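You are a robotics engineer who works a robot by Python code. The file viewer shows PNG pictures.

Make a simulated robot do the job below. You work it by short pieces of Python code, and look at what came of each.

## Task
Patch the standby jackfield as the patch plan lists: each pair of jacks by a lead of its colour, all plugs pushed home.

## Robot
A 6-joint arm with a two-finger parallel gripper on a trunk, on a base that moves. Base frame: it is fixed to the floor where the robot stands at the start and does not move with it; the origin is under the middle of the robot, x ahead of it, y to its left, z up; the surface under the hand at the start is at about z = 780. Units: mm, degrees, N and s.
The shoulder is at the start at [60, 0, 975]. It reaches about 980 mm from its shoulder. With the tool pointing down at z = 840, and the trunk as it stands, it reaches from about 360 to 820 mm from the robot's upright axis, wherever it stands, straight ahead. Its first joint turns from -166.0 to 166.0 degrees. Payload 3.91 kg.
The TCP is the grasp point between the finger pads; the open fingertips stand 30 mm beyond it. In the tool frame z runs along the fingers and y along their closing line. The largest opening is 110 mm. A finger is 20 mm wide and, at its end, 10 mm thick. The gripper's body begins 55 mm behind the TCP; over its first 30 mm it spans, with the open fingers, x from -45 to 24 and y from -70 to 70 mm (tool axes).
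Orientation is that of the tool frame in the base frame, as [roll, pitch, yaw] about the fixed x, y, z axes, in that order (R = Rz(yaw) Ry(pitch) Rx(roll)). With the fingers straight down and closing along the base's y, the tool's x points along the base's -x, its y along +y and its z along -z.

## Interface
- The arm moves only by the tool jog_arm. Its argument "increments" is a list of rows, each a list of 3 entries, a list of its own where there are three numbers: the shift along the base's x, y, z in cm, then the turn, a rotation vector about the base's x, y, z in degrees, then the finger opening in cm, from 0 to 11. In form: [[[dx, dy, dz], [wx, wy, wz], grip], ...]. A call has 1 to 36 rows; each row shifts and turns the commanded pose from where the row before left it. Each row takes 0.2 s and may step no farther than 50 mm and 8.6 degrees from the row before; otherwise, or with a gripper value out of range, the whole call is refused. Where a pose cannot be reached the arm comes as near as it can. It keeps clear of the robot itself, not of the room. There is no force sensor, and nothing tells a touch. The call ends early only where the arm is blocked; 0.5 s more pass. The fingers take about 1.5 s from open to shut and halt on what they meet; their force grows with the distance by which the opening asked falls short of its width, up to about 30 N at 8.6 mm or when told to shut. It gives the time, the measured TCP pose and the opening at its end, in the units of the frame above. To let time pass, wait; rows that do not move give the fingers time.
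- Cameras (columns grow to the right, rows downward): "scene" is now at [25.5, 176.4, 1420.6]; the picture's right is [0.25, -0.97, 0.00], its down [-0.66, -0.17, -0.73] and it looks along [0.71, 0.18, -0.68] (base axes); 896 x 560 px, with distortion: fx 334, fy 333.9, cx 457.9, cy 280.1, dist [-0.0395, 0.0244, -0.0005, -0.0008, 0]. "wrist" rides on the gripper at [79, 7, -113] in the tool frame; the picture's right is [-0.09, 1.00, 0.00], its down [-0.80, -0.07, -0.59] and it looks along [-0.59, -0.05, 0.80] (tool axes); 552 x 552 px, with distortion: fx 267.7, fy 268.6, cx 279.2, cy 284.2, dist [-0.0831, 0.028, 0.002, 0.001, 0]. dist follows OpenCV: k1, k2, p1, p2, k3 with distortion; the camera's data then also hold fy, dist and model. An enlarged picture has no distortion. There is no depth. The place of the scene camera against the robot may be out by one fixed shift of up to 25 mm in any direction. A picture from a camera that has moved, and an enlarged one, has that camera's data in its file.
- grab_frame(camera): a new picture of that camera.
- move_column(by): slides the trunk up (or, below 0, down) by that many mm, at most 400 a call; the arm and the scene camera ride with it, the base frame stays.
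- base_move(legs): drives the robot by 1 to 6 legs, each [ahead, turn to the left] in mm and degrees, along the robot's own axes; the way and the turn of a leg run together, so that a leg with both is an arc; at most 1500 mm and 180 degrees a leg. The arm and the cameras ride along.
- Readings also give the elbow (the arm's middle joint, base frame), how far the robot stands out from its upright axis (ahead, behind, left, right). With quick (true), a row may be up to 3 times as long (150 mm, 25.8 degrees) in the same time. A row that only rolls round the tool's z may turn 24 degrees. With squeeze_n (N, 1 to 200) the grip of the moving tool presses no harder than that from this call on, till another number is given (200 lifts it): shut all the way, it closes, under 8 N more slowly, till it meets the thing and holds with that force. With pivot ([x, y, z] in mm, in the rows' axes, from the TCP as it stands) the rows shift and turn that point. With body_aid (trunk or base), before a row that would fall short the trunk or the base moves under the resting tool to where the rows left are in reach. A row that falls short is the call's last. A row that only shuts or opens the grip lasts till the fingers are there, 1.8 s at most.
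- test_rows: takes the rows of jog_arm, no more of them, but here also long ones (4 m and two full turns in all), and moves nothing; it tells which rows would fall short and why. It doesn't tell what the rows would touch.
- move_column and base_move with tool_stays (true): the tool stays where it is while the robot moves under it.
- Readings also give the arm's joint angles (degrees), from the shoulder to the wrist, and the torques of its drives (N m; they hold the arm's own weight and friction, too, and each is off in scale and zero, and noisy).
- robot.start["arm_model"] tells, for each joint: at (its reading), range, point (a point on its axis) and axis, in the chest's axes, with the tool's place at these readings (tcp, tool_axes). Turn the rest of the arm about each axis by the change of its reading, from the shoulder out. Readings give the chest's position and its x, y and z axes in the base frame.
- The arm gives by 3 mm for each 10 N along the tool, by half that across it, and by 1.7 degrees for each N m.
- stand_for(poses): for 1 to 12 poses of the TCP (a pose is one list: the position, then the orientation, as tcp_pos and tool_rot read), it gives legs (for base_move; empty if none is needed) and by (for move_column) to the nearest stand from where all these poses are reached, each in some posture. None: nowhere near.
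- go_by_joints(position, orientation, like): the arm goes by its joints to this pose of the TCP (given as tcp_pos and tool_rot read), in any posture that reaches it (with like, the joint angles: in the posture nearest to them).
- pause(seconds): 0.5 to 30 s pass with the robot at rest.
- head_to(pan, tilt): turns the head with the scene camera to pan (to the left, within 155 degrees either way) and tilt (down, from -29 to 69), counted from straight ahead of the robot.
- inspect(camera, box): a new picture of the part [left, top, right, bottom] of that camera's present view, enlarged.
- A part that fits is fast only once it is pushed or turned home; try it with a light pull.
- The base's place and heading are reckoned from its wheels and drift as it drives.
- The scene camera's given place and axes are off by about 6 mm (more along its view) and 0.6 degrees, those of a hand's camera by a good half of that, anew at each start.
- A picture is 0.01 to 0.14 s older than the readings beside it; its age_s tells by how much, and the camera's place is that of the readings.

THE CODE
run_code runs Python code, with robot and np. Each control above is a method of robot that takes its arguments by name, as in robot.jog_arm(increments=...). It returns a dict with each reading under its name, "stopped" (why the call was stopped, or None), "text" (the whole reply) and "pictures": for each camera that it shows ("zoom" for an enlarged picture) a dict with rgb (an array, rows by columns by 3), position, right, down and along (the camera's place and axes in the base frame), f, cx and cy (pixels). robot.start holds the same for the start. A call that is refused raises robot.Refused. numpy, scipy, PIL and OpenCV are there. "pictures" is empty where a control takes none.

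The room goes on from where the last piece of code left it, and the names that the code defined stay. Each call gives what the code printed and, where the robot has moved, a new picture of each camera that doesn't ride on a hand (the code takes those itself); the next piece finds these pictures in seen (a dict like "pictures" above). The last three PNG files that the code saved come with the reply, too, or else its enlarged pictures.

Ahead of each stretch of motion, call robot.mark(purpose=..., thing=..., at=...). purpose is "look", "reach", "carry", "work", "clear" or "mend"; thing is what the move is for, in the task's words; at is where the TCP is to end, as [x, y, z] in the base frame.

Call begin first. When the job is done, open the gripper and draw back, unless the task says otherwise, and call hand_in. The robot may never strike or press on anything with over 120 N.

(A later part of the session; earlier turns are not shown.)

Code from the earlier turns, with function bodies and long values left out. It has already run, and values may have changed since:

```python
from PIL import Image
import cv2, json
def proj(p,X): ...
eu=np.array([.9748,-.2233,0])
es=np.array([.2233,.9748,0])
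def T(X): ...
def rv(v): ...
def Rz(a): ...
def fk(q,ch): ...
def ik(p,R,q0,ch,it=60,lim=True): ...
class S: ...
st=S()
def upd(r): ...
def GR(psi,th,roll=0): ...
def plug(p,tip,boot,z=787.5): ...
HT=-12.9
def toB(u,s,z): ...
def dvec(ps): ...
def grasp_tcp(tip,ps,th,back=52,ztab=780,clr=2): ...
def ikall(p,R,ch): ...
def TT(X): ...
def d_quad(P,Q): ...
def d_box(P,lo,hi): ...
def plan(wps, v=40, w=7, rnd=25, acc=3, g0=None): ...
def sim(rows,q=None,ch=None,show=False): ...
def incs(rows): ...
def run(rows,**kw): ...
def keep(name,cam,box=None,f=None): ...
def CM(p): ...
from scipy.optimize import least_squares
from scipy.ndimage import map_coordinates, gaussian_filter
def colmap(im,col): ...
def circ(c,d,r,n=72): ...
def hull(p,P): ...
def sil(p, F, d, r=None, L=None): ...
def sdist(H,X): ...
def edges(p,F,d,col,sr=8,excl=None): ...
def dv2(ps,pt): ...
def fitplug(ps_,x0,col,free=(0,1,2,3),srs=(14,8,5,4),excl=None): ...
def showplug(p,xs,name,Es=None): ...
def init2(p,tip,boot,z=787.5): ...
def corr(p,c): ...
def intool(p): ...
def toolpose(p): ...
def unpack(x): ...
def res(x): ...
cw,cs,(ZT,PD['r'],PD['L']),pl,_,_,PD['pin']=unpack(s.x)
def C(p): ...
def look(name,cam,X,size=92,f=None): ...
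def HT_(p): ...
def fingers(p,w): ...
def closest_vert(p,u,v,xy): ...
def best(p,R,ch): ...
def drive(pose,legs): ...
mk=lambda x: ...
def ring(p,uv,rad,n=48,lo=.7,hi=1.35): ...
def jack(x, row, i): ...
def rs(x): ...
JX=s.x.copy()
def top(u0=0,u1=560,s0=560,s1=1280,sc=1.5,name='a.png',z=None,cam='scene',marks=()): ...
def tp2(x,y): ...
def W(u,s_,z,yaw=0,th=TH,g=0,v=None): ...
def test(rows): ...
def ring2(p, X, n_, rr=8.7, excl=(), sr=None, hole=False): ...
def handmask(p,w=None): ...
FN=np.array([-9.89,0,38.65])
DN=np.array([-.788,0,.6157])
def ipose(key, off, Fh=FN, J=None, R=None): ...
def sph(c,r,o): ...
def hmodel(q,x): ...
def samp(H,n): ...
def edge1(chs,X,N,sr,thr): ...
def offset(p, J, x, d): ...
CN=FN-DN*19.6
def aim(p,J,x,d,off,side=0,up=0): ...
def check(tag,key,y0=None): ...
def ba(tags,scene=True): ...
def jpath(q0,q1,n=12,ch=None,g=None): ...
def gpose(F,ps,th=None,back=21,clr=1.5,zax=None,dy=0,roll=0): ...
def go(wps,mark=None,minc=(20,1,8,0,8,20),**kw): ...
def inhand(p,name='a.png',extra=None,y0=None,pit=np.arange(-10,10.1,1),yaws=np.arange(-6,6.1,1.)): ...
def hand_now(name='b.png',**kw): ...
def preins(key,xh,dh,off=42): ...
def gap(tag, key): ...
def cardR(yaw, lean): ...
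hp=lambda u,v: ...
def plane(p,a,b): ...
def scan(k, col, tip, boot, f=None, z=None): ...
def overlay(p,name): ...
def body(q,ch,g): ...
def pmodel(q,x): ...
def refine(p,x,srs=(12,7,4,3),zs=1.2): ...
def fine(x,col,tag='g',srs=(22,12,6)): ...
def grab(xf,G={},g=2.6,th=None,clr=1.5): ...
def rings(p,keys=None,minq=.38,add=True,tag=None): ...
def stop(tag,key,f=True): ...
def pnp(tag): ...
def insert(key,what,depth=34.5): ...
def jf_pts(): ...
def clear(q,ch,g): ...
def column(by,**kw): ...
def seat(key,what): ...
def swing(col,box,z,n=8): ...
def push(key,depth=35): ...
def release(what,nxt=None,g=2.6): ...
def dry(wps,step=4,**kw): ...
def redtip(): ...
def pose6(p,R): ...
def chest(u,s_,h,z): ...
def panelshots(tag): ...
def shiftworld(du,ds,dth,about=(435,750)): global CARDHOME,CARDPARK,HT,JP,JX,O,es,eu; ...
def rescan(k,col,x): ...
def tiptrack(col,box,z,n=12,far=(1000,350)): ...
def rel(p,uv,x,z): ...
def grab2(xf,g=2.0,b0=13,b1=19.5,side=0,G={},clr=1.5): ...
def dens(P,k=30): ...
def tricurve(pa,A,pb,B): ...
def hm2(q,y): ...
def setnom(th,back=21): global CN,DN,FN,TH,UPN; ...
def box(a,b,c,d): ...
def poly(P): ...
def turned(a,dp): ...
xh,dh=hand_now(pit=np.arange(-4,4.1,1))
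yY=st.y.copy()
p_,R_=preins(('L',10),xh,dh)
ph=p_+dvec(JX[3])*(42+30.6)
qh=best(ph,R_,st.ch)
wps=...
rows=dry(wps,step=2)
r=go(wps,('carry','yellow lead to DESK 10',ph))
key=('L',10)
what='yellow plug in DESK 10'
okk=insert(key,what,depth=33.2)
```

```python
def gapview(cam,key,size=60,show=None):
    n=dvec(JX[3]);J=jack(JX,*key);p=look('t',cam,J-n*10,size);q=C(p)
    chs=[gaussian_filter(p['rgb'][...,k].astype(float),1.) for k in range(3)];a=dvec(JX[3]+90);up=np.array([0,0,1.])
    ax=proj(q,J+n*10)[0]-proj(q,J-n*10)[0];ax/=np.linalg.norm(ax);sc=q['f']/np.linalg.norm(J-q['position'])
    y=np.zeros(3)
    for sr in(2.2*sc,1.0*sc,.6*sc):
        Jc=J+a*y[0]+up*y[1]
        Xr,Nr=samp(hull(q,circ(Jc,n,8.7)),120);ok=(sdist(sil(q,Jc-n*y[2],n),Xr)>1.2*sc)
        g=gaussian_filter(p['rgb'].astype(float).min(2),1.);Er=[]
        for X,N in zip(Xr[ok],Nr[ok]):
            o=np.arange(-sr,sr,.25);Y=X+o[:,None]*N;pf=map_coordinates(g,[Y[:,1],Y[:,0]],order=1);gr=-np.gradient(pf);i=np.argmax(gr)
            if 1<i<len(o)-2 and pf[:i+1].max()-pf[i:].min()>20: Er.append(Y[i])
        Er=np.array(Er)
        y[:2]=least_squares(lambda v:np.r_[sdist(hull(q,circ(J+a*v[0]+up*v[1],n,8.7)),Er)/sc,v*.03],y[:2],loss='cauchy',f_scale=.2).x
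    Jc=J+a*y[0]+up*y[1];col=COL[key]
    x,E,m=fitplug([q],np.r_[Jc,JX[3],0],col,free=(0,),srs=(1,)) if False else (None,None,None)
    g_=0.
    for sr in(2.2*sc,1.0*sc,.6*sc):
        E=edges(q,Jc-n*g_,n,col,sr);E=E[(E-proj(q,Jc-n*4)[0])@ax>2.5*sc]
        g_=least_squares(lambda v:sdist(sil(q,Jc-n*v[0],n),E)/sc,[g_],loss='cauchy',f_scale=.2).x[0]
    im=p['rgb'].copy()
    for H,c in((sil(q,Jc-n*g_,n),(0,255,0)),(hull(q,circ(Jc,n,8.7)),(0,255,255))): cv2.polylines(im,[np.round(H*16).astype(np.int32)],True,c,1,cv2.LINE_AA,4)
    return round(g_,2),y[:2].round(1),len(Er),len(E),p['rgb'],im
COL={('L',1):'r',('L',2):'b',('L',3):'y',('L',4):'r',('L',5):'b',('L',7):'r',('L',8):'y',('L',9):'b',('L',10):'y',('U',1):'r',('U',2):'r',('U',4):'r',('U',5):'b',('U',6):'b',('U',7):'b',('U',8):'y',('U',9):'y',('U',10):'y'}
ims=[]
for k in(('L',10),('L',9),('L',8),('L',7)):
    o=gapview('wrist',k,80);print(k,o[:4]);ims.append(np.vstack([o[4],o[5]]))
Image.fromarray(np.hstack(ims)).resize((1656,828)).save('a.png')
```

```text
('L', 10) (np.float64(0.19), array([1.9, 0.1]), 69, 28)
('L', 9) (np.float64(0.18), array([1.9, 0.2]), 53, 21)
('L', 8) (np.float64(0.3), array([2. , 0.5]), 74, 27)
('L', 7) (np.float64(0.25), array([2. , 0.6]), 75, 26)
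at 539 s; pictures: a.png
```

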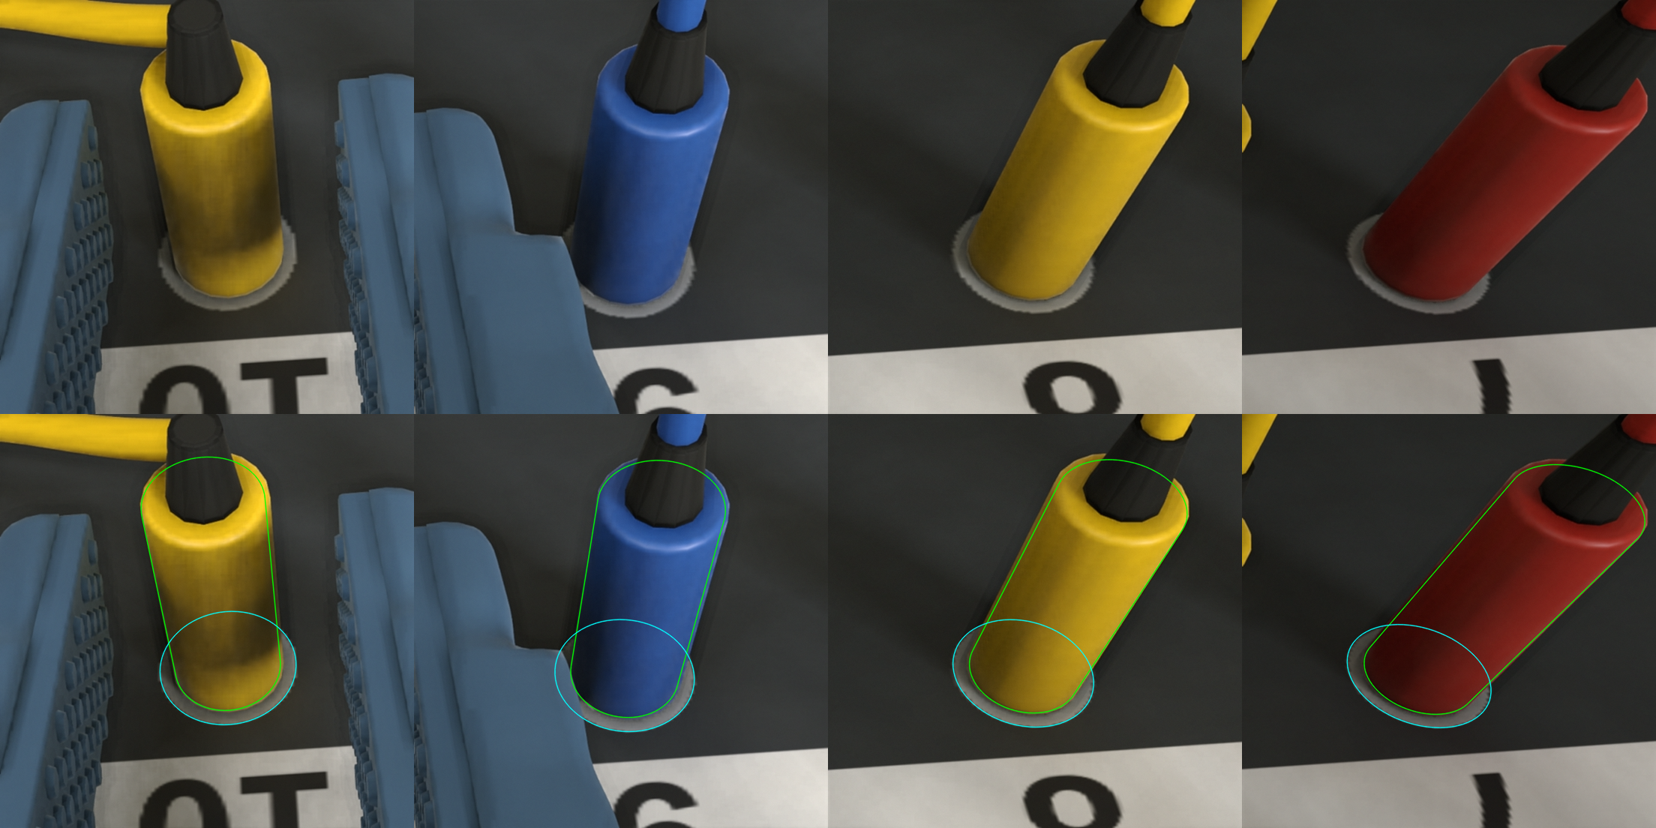

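```python
x=scan('y6','y',(222,499),(297,501),'b.png')
for th,bk in((38,21),(30,24),(24,26),(22,27)):
    gp,gR=gpose(x[:3],x[3],th=th,back=bk);q=best(gp,gR,st.ch);print(th,q.round(0),clear(q,st.ch,2.6).round(0))
setnom(24,26)
gp,gR=gpose(x[:3],x[3],th=24,back=26);n=dvec(JX[3])
for sg in(1,-1):
    wps=[(st.cp+[0,0,24]-n*12,st.cR,2.6,18),W(335,575,935,14*sg,20,2.6),W(285,530,930,95*sg,16,2.6),W(275,505,890,160*sg,20,2.6),(gp+[0,0,48],gR,2.6,30),(gp+[0,0,30],gR,2.6,16)]
    rows=dry(wps,step=3,w=8.2,v=44)
```

```text
y6 [250.  502.4 788.5] 181.9 m 0.97 103
38 [ 20.  33.  88. -12.  95. 163.] [298. 132.  -7.   3.  53. 243.]
30 [ 21.  29.  92. -10.  87. 162.] [294. 135.  11.   3.  70. 263.]
24 [ 22.  26.  96.  -9.  81. 161.] [291. 138.  28.   3.  75. 272.]
22 [ 22.  25.  97.  -8.  79. 161.] [291. 139.  29.   3.  77. 275.]
rows 28 ikerr 143.6 maxdq 11.0 min|j6| 39.8 clear [224.  15.  15.  29.  84. 282.] at [14  0  0 27 27 27] endq [  22.   24.   93.   -9.   85. -172.]
0 [399. 596. 877.] [ 14.  13. 103.   7.  41. -16.] 0.0
3 [344. 578. 927.] [ 19.   6. 104.  13.  53. -36.] 0.0
6 [321. 562. 934.] [ 24.   7. 102.  18.  62. -66.] 0.0
9 [306. 549. 932.] [ 27.   9.  99.  19.  71. -92.] 0.0
12 [291. 535. 931.] [  28.   12.   95.   16.   79. -116.] 0.0
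15 [283. 524. 921.] [  28.   15.   93.   11.   85. -139.] 0.0
18 [279. 515. 906.] [  27.   18.   91.    6.   89. -161.] 0.0
21 [276. 506. 890.] [  25.   20.   91.   -1.   89. -172.] 49.4
24 [278. 504. 871.] [  23.   22.   91.   -6.   88. -172.] 116.9
27 [279. 503. 845.] [  22.   24.   93.   -9.   85. -172.] 143.6
rows 28 ikerr 0.0 maxdq 9.8 min|j6| 39.8 clear [289.  15.  15.  33.  84. 272.] at [27  0  0 27 27 27] endq [ 22.  24.  93.  -9.  85. 161.]
0 [399. 596. 877.] [ 13.  13. 103.   6.  41. -14.] 0.0
3 [346. 579. 927.] [ 15.   5. 105.   0.  49.  -1.] 0.0
6 [321. 563. 934.] [ 14.   3. 106.  -9.  53.  28.] 0.0
9 [307. 550. 932.] [ 14.   4. 105. -15.  59.  54.] 0.0
12 [292. 536. 931.] [ 15.   6. 103. -17.  66.  77.] 0.0
15 [283. 525. 922.] [ 16.   9. 100. -17.  73.  99.] 0.0
18 [279. 516. 908.] [ 17.  13.  97. -16.  79. 120.] 0.0
21 [276. 507. 893.] [ 20.  17.  95. -13.  83. 140.] 0.0
24 [278. 504. 872.] [ 21.  21.  93. -10.  86. 154.] 0.0
27 [279. 503. 845.] [ 22.  24.  93.  -9.  85. 161.] 0.0
at 539 s; pictures: b.png
```

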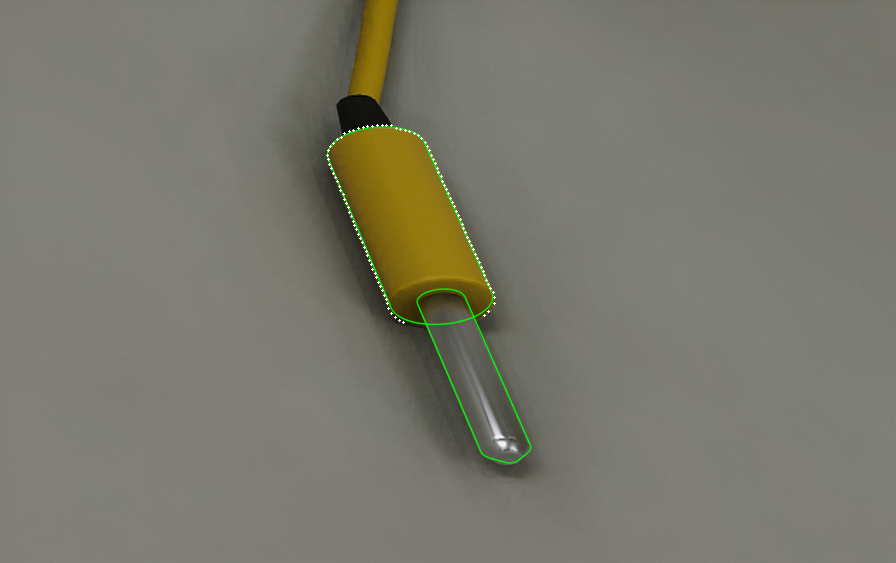

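```python
wps=[(st.cp+[0,0,24]-n*12,st.cR,2.6,18),W(330,572,935,-14,20,2.6),W(272,520,925,-95,16,2.6),W(262,492,885,-160,20,2.6),(gp+[0,0,46],gR,2.6,30),(gp+[0,0,30],gR,2.6,16)]
rows=plan(wps,w=8.2,v=44);q=st.q.copy();cc=[]
for p,R,g in rows: q,e=ik(p,R,q,st.ch);cc.append(round(clear(q,st.ch,g)[2]))
print(cc)
r=go(wps,('reach','free plug of the yellow lead in DESK 10',gp),w=8.2,v=44)
if r: xf=fine(x,'y')
```

```text
[15, 24, 40, 64, 78, 82, 81, 81, 81, 82, 85, 88, 95, 98, 96, 92, 85, 72, 60, 49, 41, 34, 30, 27, 25, 26, 27, 28]
rows 28 ikerr 0.0 maxdq 9.6 min|j6| 39.8 clear [284.  15.  15.  33.  84. 272.] at [22  0  0 27 27 27] endq [ 22.  24.  93.  -9.  85. 161.]
every row is in reach ... 
t 545.5 tcp [632.7 401.3 844.1] err [ 0.79 -0.3  -0.65] [-0.21, 0.35, -0.06] w 26.4 q [ 22.   23.9  93.3  -9.   85.4 160.9] chz 816.0
plug [251.79 502.13 791.05] 179.1 pitch -1.0 shift [ 1.64 -0.67  2.55 -2.77 -1.02] track [-0.44  1.14 -1.02]
at 545 s; pictures: scene, a.png
```

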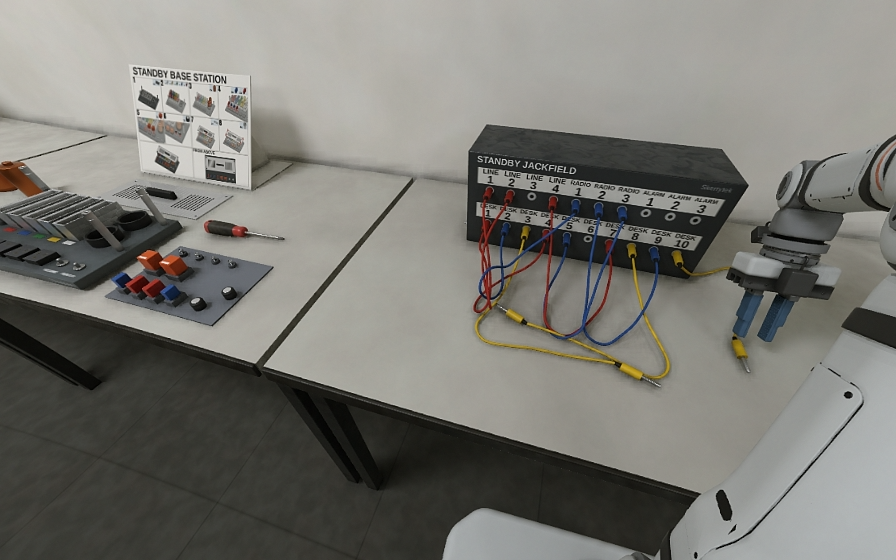

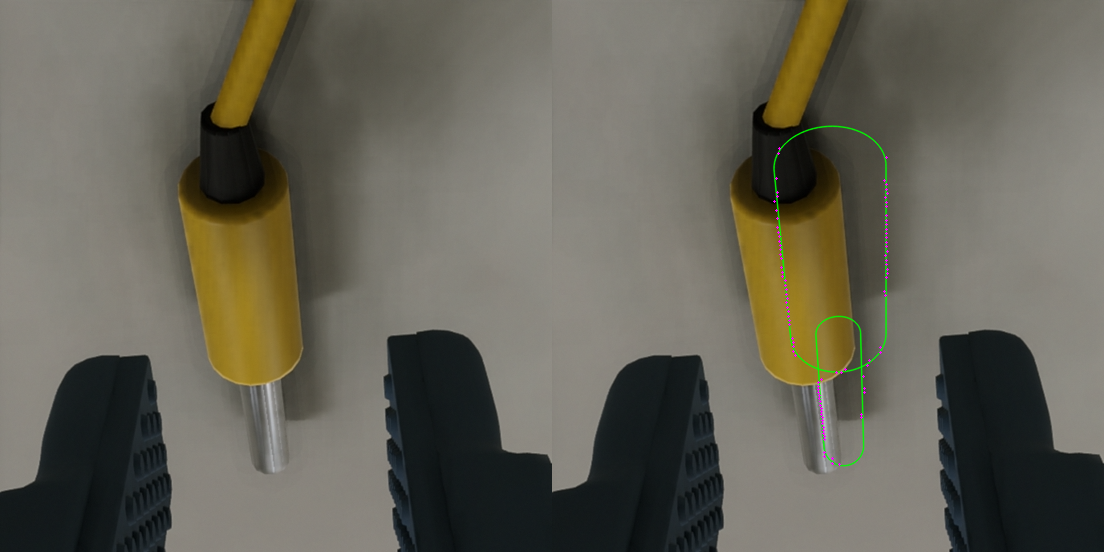

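```python
x1=x.copy();x1[:3]+=es*5-eu*1
xf=fine(x1,'y',srs=(30,16,8,5))
```

```text
plug [248.57 506.67 790.35] 181.1 pitch -1.5 shift [-0.62 -0.6   1.86 -0.75 -1.51] track [-0.44  1.14 -1.02]
at 545 s; pictures: a.png
```

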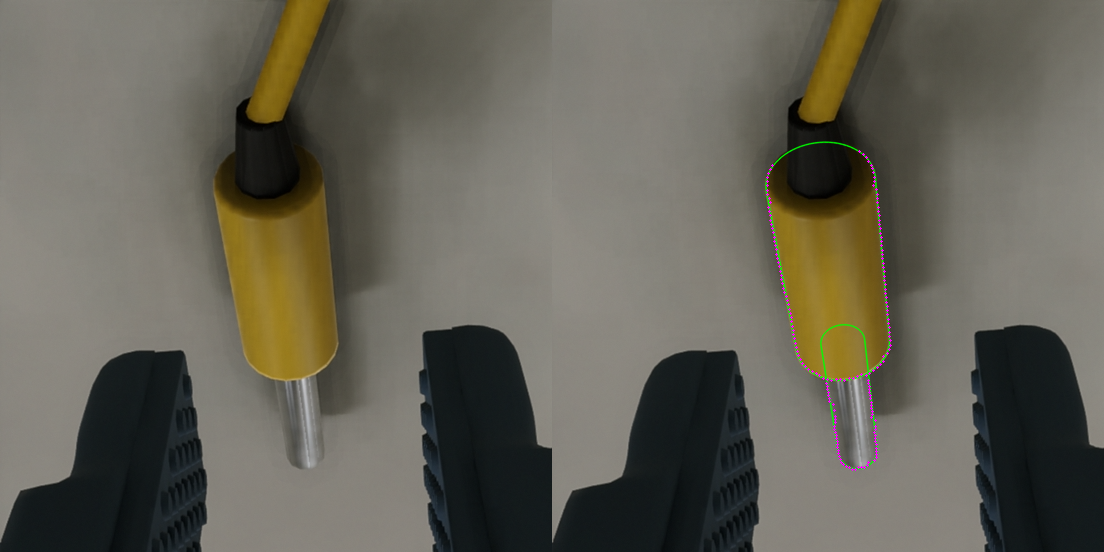

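```python
PRI0=-.7
gp,gR=gpose(xf[:3],xf[3],th=24,back=26,zax=789.7)
rows=plan([(gp-st.err,gR,2.6)],v=14);rows+=[(rows[-1][0],rows[-1][1],0.0)]
r=run(rows)
xh,dh=hand_now(pit=np.arange(-3,3.1,1));yY=st.y.copy()
p_,R_=preins(('U',8),xh,dh);ph=p_+dvec(JX[3])*(42+30.6);qh=best(ph,R_,st.ch);print('home',qh,clear(qh,st.ch,2.6))
wps=[(st.cp+[0,0,34]-eu*8,st.cR,0,22),W(205,515,960,-140,20),W(190,580,1080,-80,14),W(255,670,1050,-22,18),(p_+[0,0,22]-dvec(HT)*14,R_,0,26),(p_,R_,0,20)]
rows=dry(wps,step=3,w=7.8);test(rows)
```

```text
t 547.4 tcp [633.1 405.3 815.6] err [ 1.26  0.71 -1.37] [-0.22, 0.25, -0.3] w 12.5 q [ 21.8  25.4  95.6  -8.6  81.8 162.4] chz 816.0
hand [-0.47  0.25  1.19  1.36 -0.45]
home [ 3.16  9.32 98.21  0.78 47.11 -1.75] [457.58   6.68  19.62 132.73 100.78 276.68]
rows 30 ikerr 0.0 maxdq 7.3 min|j6| 45.2 clear [292.  79.  28.  15.  83. 275.] at [ 0 29  0  0  0  0] endq [  3.  -1. 110.   1.  45.  -2.]
0 [276. 506. 827.] [ 22.  24.  96.  -9.  83. 161.] 0.0
3 [251. 509. 884.] [ 21.  17.  97. -12.  86. 151.] 0.0
6 [213. 514. 947.] [ 20.   5. 101. -16.  86. 129.] 0.0
9 [200. 535. 997.] [ 17.  -2. 101. -17.  86. 109.] 0.0
12 [ 195.  560. 1042.] [ 14.  -7.  99. -16.  87.  87.] 0.0
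15 [ 195.  586. 1077.] [ 12. -10.  97. -13.  87.  66.] 0.0
18 [ 220.  621. 1066.] [  7. -10.  99. -12.  81.  50.] 0.0
21 [ 246.  657. 1054.] [  3. -10. 101.  -9.  74.  31.] 0.0
24 [ 278.  675. 1020.] [  2.  -8. 104.  -5.  63.  16.] 0.0
27 [318. 682. 967.] [  3.  -3. 109.  -0.  49.   1.] 0.0
every row is in reach ...
at 547 s; pictures: scene, b.png
```

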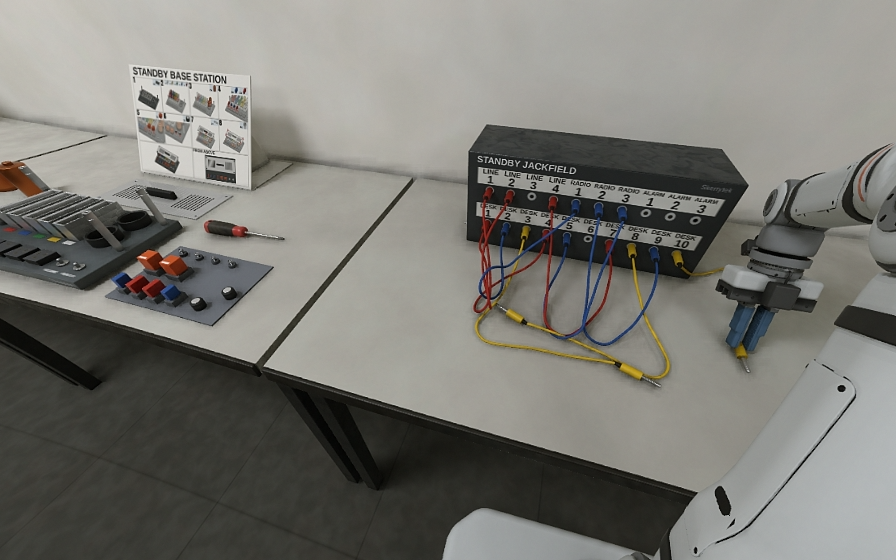

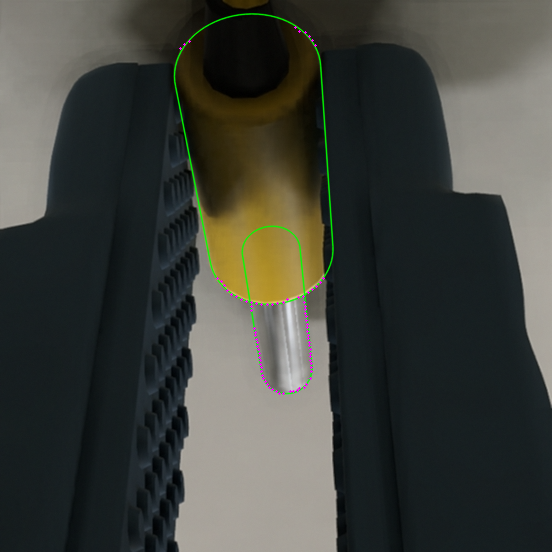

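```python
r=go(wps,('carry','yellow lead to ALARM 1',ph),w=7.8)
if r: check('U8a',('U',8),y0=yY);keep('w0','wrist',f='b.png')
```

```text
rows 30 ikerr 0.0 maxdq 7.3 min|j6| 45.2 clear [292.  79.  28.  15.  83. 275.] at [ 0 29  0  0  0  0] endq [  3.  -1. 110.   1.  45.  -2.]
every row is in reach ... 
t 553.8 tcp [727.9 565.6 943.6] err [ 1.19  1.89 -0.51] [0.37, -0.03, -0.17] w 12.5 q [  3.3  -0.7 110.2   1.1  45.3  -1.8] chz 816.0
pnp [-0.34  2.27 -0.27  0.11  0.05  0.01] 0.34 8 hand [-0.4   0.03  1.05  1.19 -1.22] tip off [-40.93   0.03   0.43] dir [-0.97  0.06]
at 554 s; pictures: scene, a.png, b.png
```

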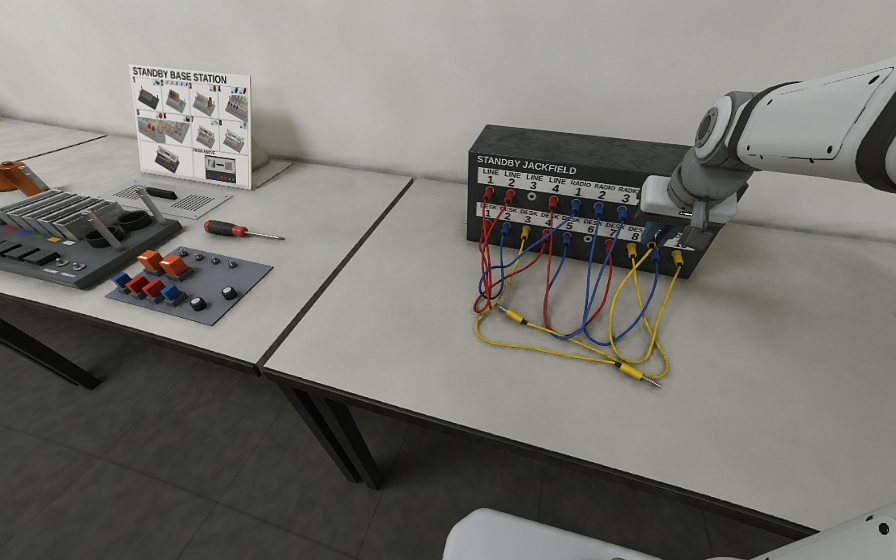

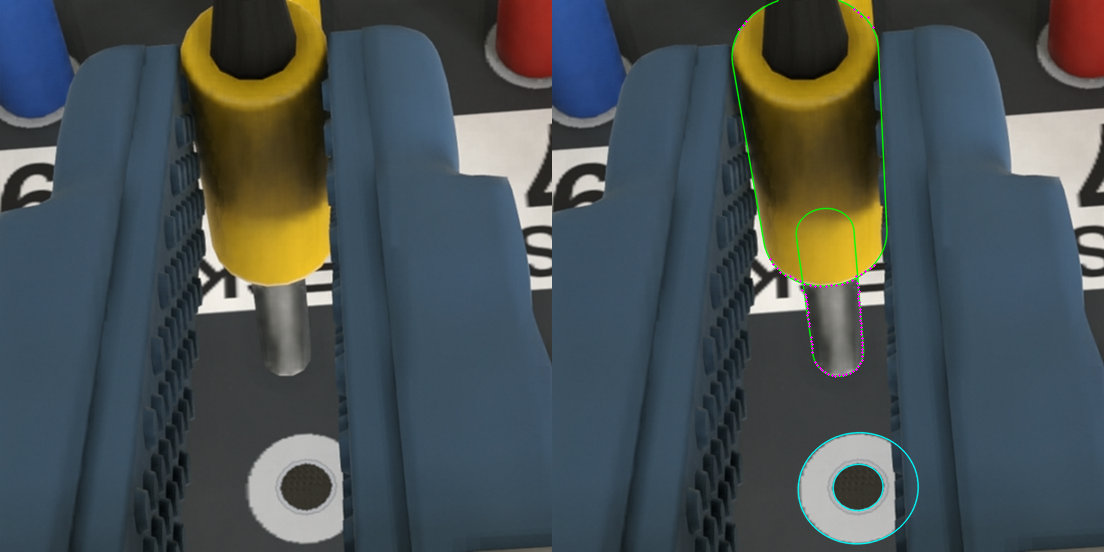

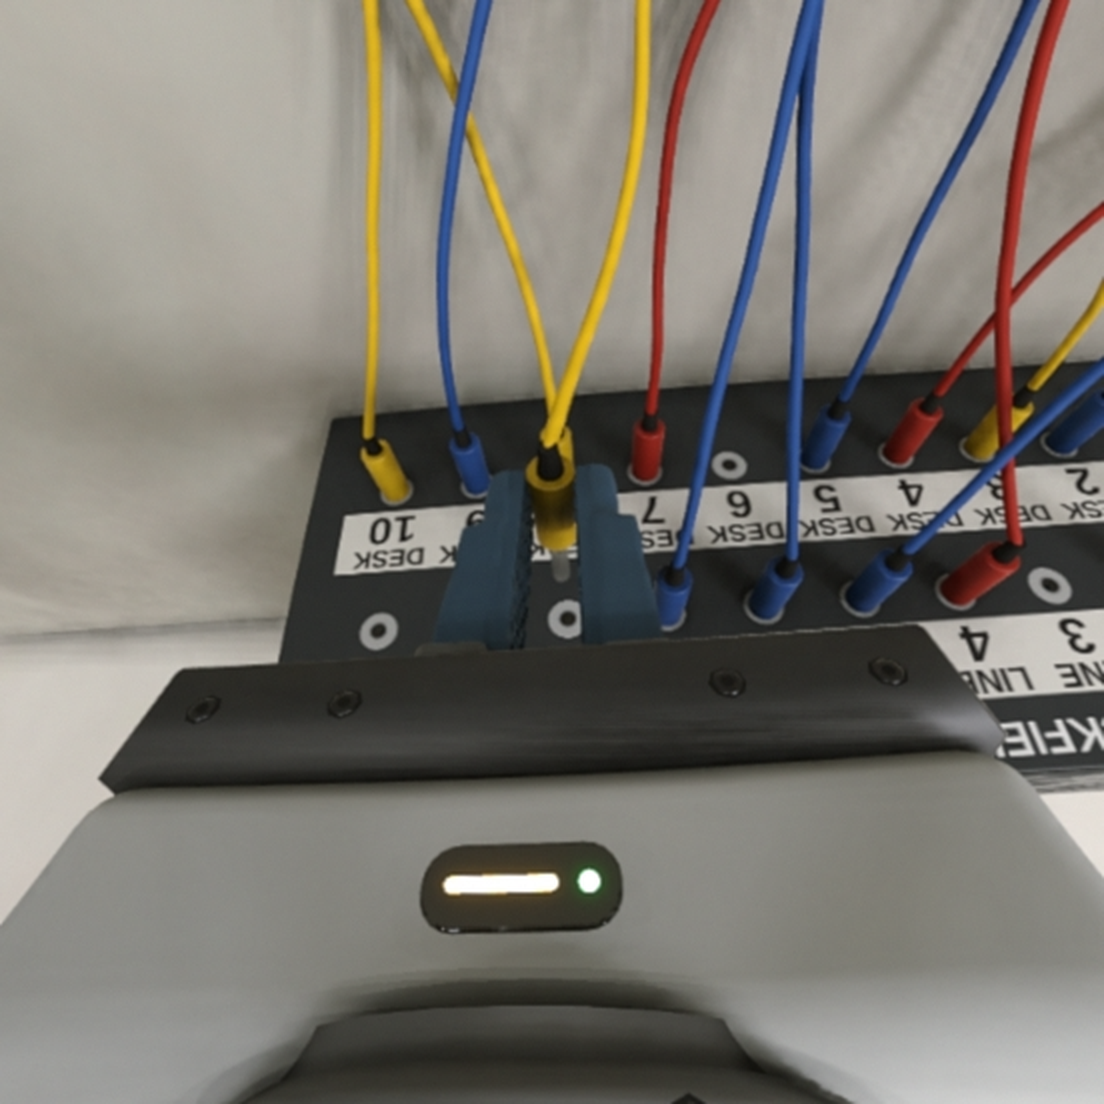

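```python
JX[:3]+=[0,1.0,0]
key=('U',8);what='yellow plug in ALARM 1'
okk=insert(key,what,depth=34.0)
if okk and st.gap<1.3 and st.lag<13:
    release(what);print('released',gap('gU8x',key));Image.fromarray(np.hstack([np.array(Image.open('a.png')),st.ps[0]['rgb']])).save('a.png')
    for k in(('U',8),('U',7),('U',6)):
        try: print(k,gapview('wrist',k,80)[:4])
        except Exception as e: print(k,e)
else: print('STILL HOLDING')
look('z','scene',toB(185,680,ZT+5),80,'b.png')
top(60,460,480,1030,sc=2.4,name='c.png');
```

```text
t 555.5 tcp [763.9 553.7 943.2] err [ 1.04 -0.2  -0.54] [0.18, -0.04, -0.22] w 12.5 q [  3.7   4.5 104.2   1.8  46.2  -3.5] chz 816.0
pnp [ 0.21 -0.16  0.31  0.12 -0.04 -0.01] 0.33 6 hand [-0.59  0.11  1.22  1.22 -1.26] tip off [-4.04 -0.95  0.7 ] dir [-0.03  0.07]
stopped None lag 6.8 F 26.1 1.1 -8.2 gap 0.4 6 w 12.5
released (np.float64(0.19253412914626739), 4)
('U', 8) (np.float64(0.58), array([-1.2,  0.1]), 68, 27)
('U', 7) (np.float64(0.42), array([-1.5,  0.1]), 46, 20)
('U', 6) (np.float64(0.22), array([-1.3,  0.2]), 74, 26)
at 558 s; pictures: scene, a.png, b.png, c.png
```

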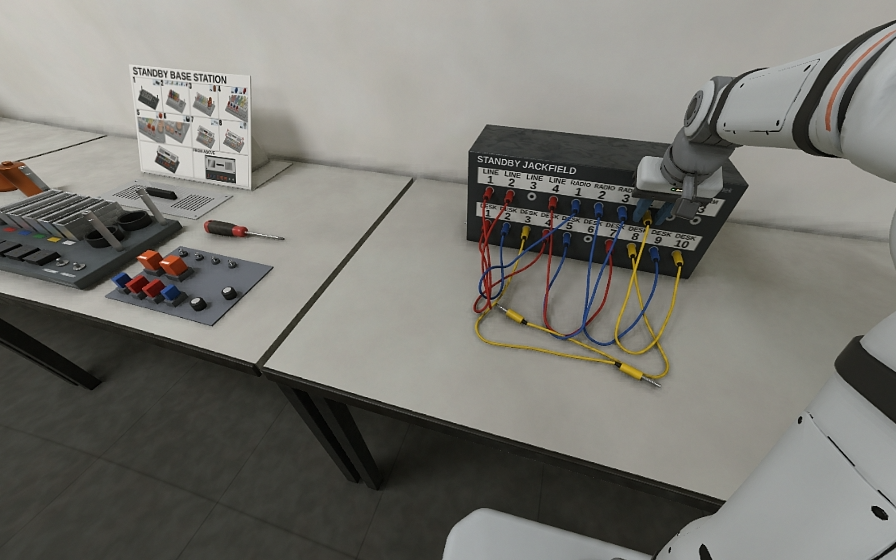

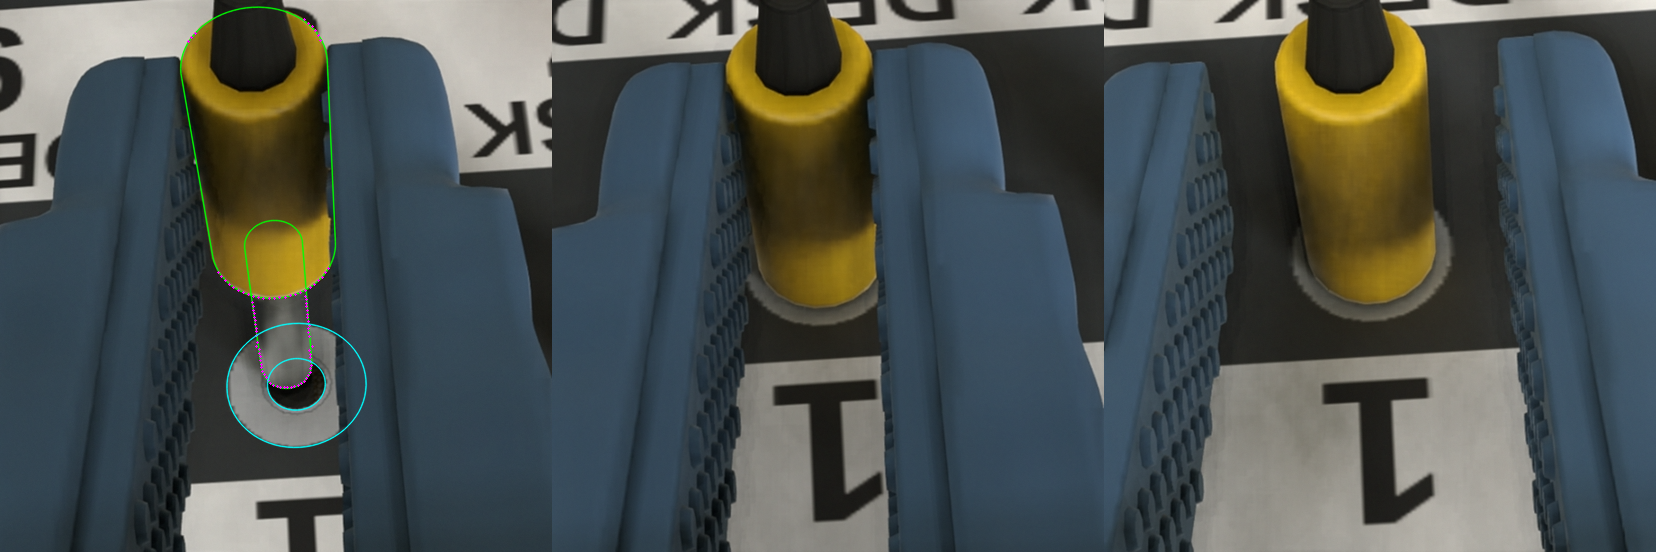

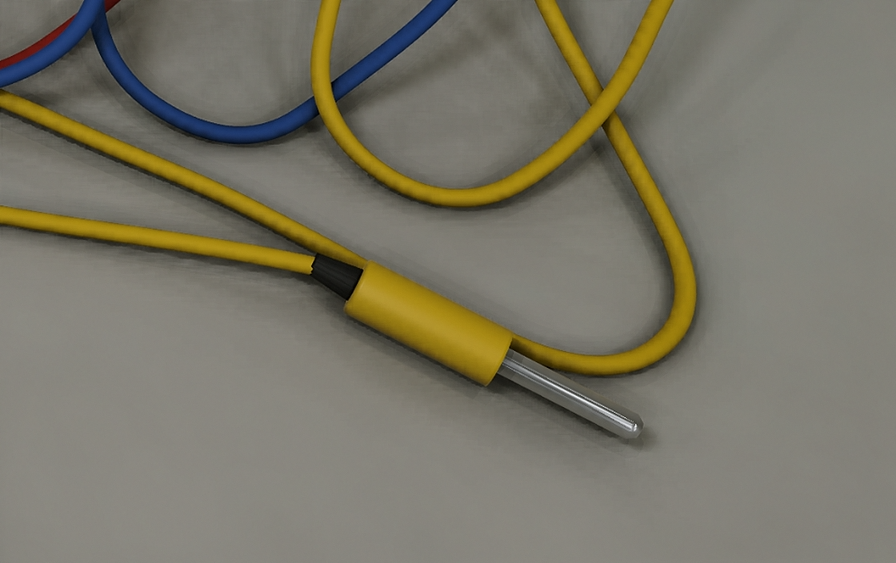

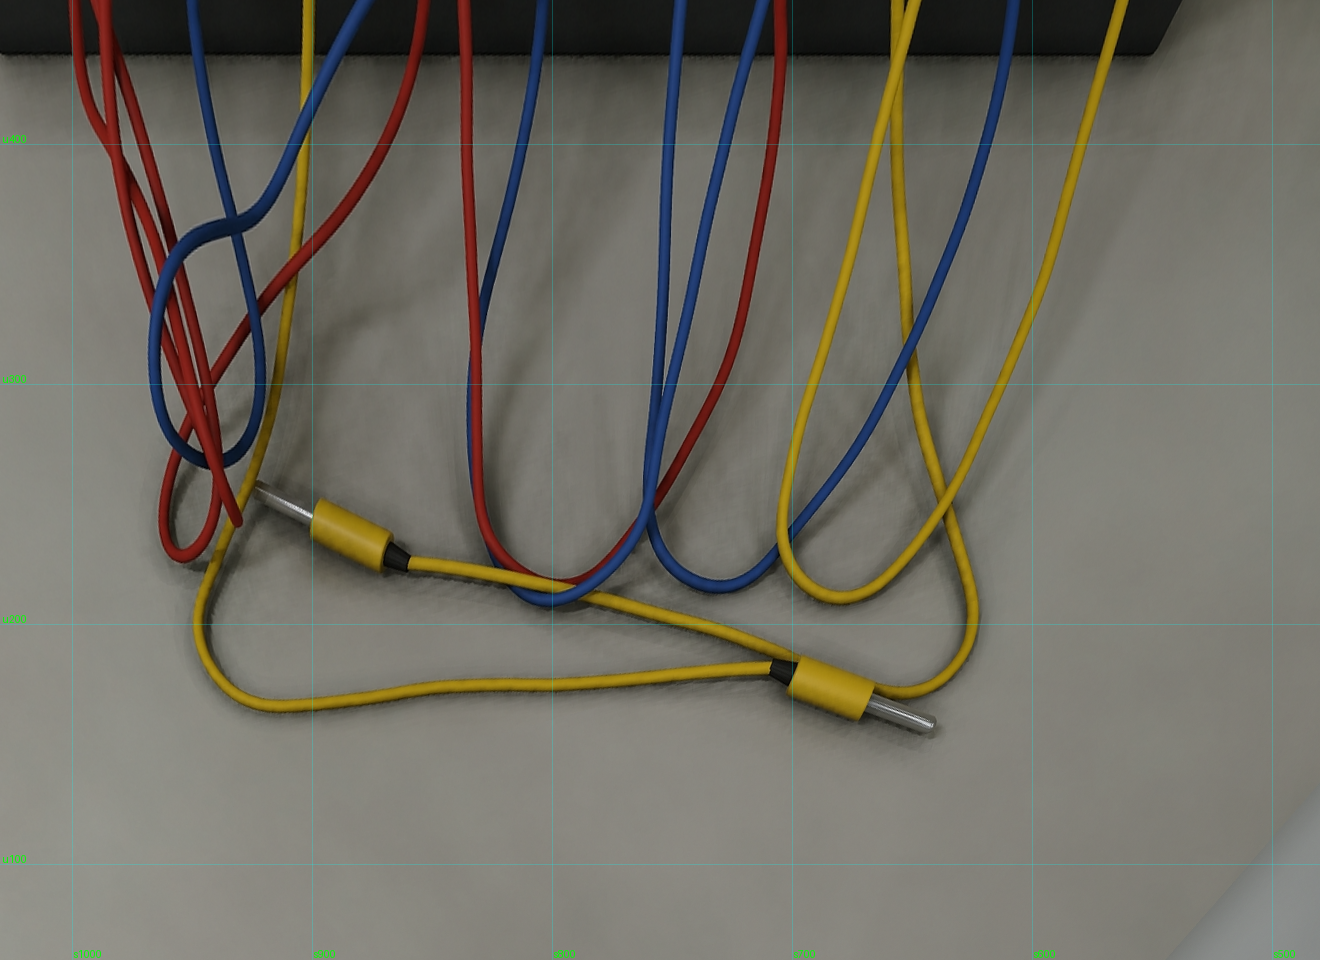

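```python
setnom(38);PRI0=-.8
x=scan('yL3','y',(157,640),(182,708),'b.png');x[:3]+=es*3-eu*2
gp,gR=gpose(x[:3],x[3]);n=dvec(JX[3]);print(best(gp,gR,st.ch))
wps=[(st.cp+[0,0,24]-n*12,st.cR,2.6,18),W(335,685,1005,-10,24,2.6),W(255,690,980,-55,26,2.6),W(195,695,910,-96,34,2.0),(gp+[0,0,50],gR,2.0,30),(gp+[0,0,32],gR,2.0,16)]
r=go(wps,('reach','free plug of the yellow lead in DESK 3',gp),w=8,v=44)
if r: xf=fine(x,'y',srs=(16,10,6));look('gA','wrist',xf[:3],150,'b.png')
```

```text
yL3 [165.  670.5 788.5] -110.2 m 0.71 103
[-17.44   8.31 125.87 -29.46  74.49 145.05]
rows 20 ikerr 0.0 maxdq 11.2 min|j6| 47.1 clear [457.  15.  32.  35.  85. 285.] at [ 0  0  0 19 19  0] endq [-17.   5. 124. -29.  79. 142.]
every row is in reach ... 
t 562.6 tcp [576.6 621.  844.6] err [ 0.68  0.7  -0.47] [-0.09, -0.13, -0.09] w 20.6 q [-17.6   5.6 123.5 -28.8  78.9 142.8] chz 814.9
plug [162.5  677.12 789.93] -110.7 pitch -1.1 shift [ 0.34  3.68  1.44 -0.55 -1.11] track [-1.31  0.25 -0.13]
at 563 s; pictures: scene, a.png, b.png
```

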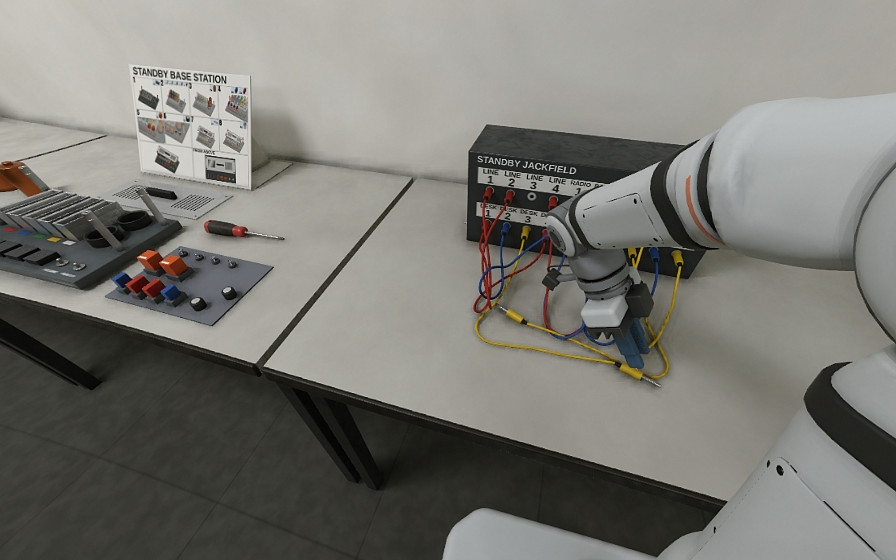

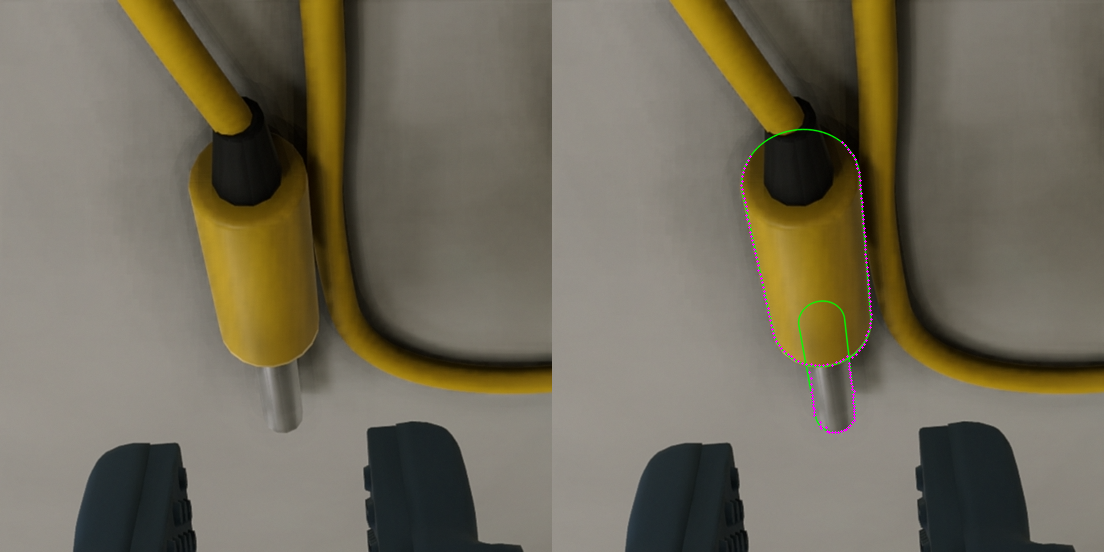

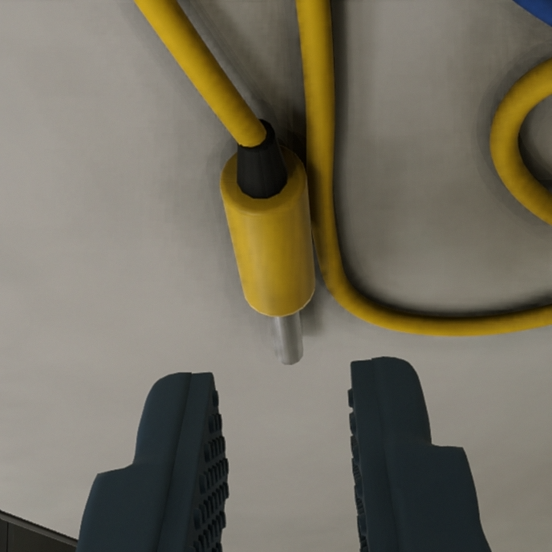

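```python
gp0,gR=gpose(xf[:3],xf[3],zax=789.4,clr=5.0);sd=-dvec(xf[3]+90)*16
rows=[(p,R,2.0) for p,R,g in plan([(gp0-st.err,gR,2.0)],v=12)];rows+=[(rows[-1][0],gR,1.1)]
c0=rows[-1][0];rows+=[(c0+sd*t,gR,1.1) for t in(.25,.7,1)]+[(c0+sd,gR,1.1)]
r=run(rows)
p=look('h','wrist',st.p+st.R@(FN+DN*10),110,'a.png')
```

```text
t 565.3 tcp [564.5 632.6 817.5] err [-0.08  0.06 -0.1 ] [-0.13, -0.2, 0.13] w 12.6 q [-19.5   7.  127.1 -28.2  75.4 146.8] chz 814.9
at 565 s; pictures: scene, a.png
```

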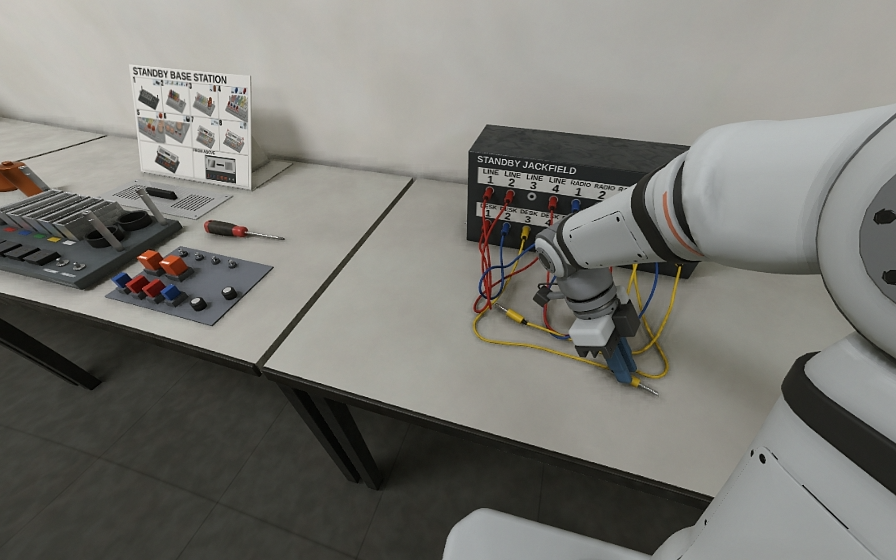

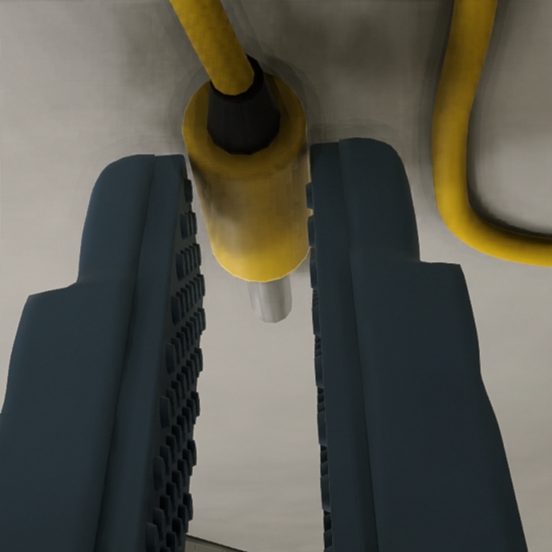

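```python
bestfit=None
for w_ in(-5,-3,-1):
    xh,dh,y=inhand(p,'a.png',y0=np.array([-.8,0,-3.3,0,w_]));print(y)
xh,dh,y=inhand(p,'a.png',y0=np.array([-.8,0,-3.3,0,-3]))
dy=float(np.clip(y[4],-5,5))
piv=st.cp+st.cR@CN;Rz2=rv(np.array([0,0,np.radians(dy)]));c2=piv+Rz2@(st.cp-piv)+[0,0,-3.4];R2=Rz2@st.cR
r=run([(st.cp,st.cR,1.7),(c2,R2,1.7),(c2,R2,0)])
xh,dh=hand_now(pit=np.arange(-3,3.1,1));yY=st.y.copy()
p_,R_=preins(('U',9),xh,dh);ph=p_+dvec(JX[3])*(42+30.6)
wps=[(st.cp+[0,0,36],st.cR,0,22),W(160,745,960,-88,26),W(215,765,1085,-50,18),W(280,700,1075,-14,26),(p_+[0,0,26]-dvec(HT)*14,R_,0,26),(p_,R_,0,20)]
rows=dry(wps,step=3,w=7.8);test(rows)
L3b=jack(JX,'L',3)-dvec(JX[3])*43
print([round(np.linalg.norm(p+R@(xh[:3]-dh*43)-L3b)) for p,R,g in rows[::2]])
```

```text
[-1.19  0.04 -2.71  0.28 -5.74]
[-1.05  0.4  -2.57  0.88 -2.16]
[-0.65  0.19 -2.65  0.87 -0.69]
t 566.4 tcp [565.7 633.1 814.1] err [ 0.75  0.82 -0.1 ] [-0.19, -0.25, 0.05] w 12.6 q [-19.    7.7 126.6 -27.4  75.7 148.1] chz 815.0
hand [-0.85  0.3  -0.08  0.82  2.21]
rows 23 ikerr 0.0 maxdq 10.8 min|j6| 27.9 clear [418.  77. 103.  15.  65. 347.] at [22 22 22  0  0 22] endq [  9.  -5. 119.   7.  28. -10.]
0 [160. 713. 825.] [-19.   6. 126. -27.  77. 147.] 0.0
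3 [160. 726. 897.] [-21.  -2. 122. -26.  83. 134.] 0.0
6 [171. 749. 984.] [-23. -10. 113. -24.  85. 109.] 0.0
9 [ 203.  761. 1058.] [-20. -10. 100. -19.  87.  81.] 0.0
12 [ 242.  739. 1081.] [-13. -10.  97. -16.  79.  52.] 0.0
15 [ 280.  699. 1067.] [ -3. -10. 100. -10.  65.  22.] 0.0
18 [ 303.  664. 1011.] [  5. -10. 111.  -3.  45.   6.] 0.0
21 [327. 643. 952.] [  9.  -6. 119.   6.  30.  -9.] 0.0
every row is in reach ... 
[291, 284, 283, 289, 299, 315, 314, 314, 306, 295, 287, 279]
at 566 s; pictures: scene, a.png, b.png
```

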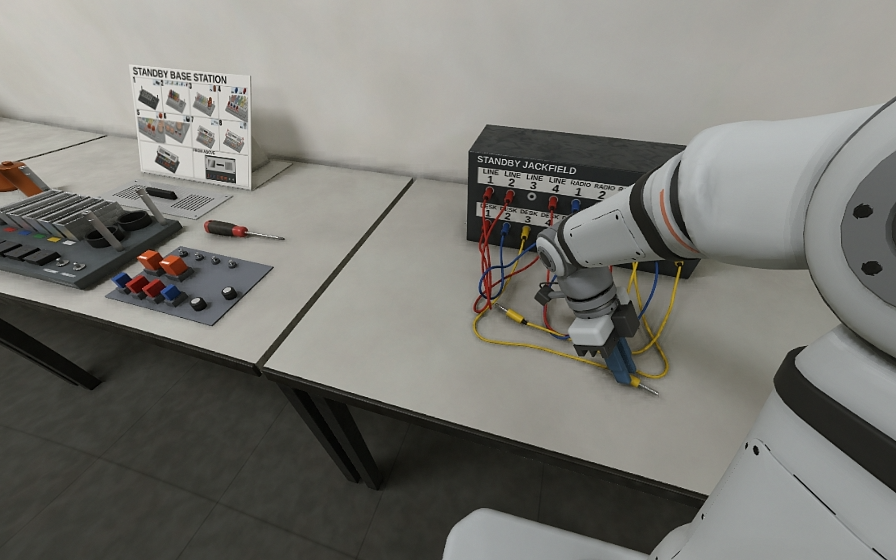

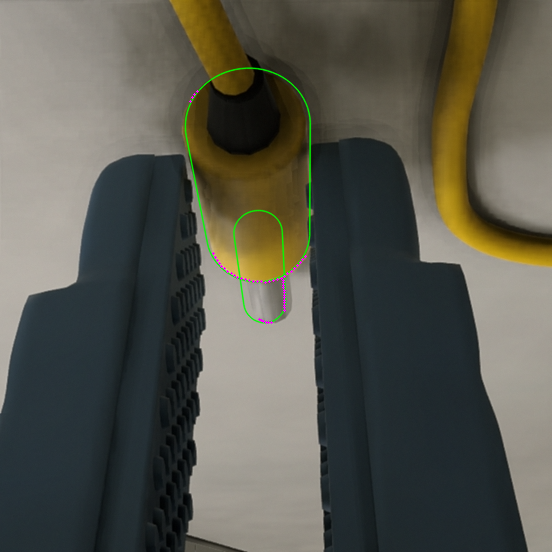

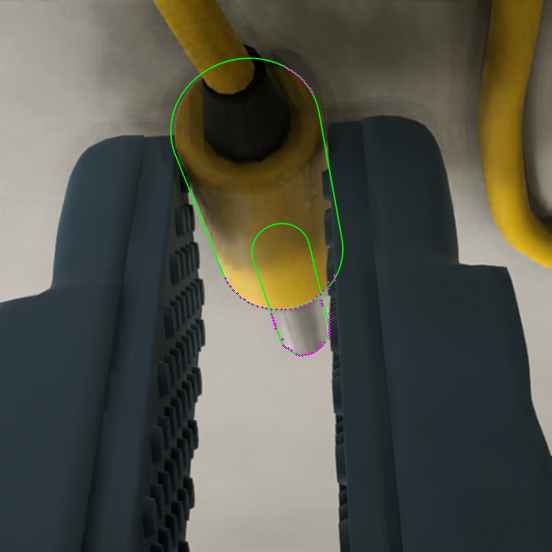

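```python
wps=[(st.cp+[0,0,36],st.cR,0,22),W(155,765,980,-88,26),W(205,790,1150,-50,18),W(290,700,1120,-14,26),(p_+[0,0,30]-dvec(HT)*12,R_,0,26),(p_,R_,0,20)]
r=go(wps,('carry','yellow lead to ALARM 2',ph),w=7.8)
if r: check('U9a',('U',9),y0=yY);keep('w0','wrist',f='b.png');top(60,460,480,1030,sc=2.4,name='c.png');
```

```text
rows 25 ikerr 0.0 maxdq 10.9 min|j6| 27.9 clear [418.  77. 103.  15.  65. 347.] at [24 24 24  0  0 24] endq [  9.  -5. 119.   7.  28. -10.]
every row is in reach ... 
t 571.8 tcp [716.6 525.8 942. ] err [ 1.77  2.04 -1.76] [0.15, 0.29, -0.52] w 12.5 q [  9.2  -5.2 119.    6.1  27.9  -8.7] chz 814.9
pnp [-0.56  0.05 -1.63  0.14 -0.04 -0.01] 0.09 3 hand [-0.66  0.4  -0.06  0.94  1.09] tip off [-40.4    0.05  -0.49] dir [-1.48 -0.45]
at 572 s; pictures: scene, a.png, b.png, c.png
```

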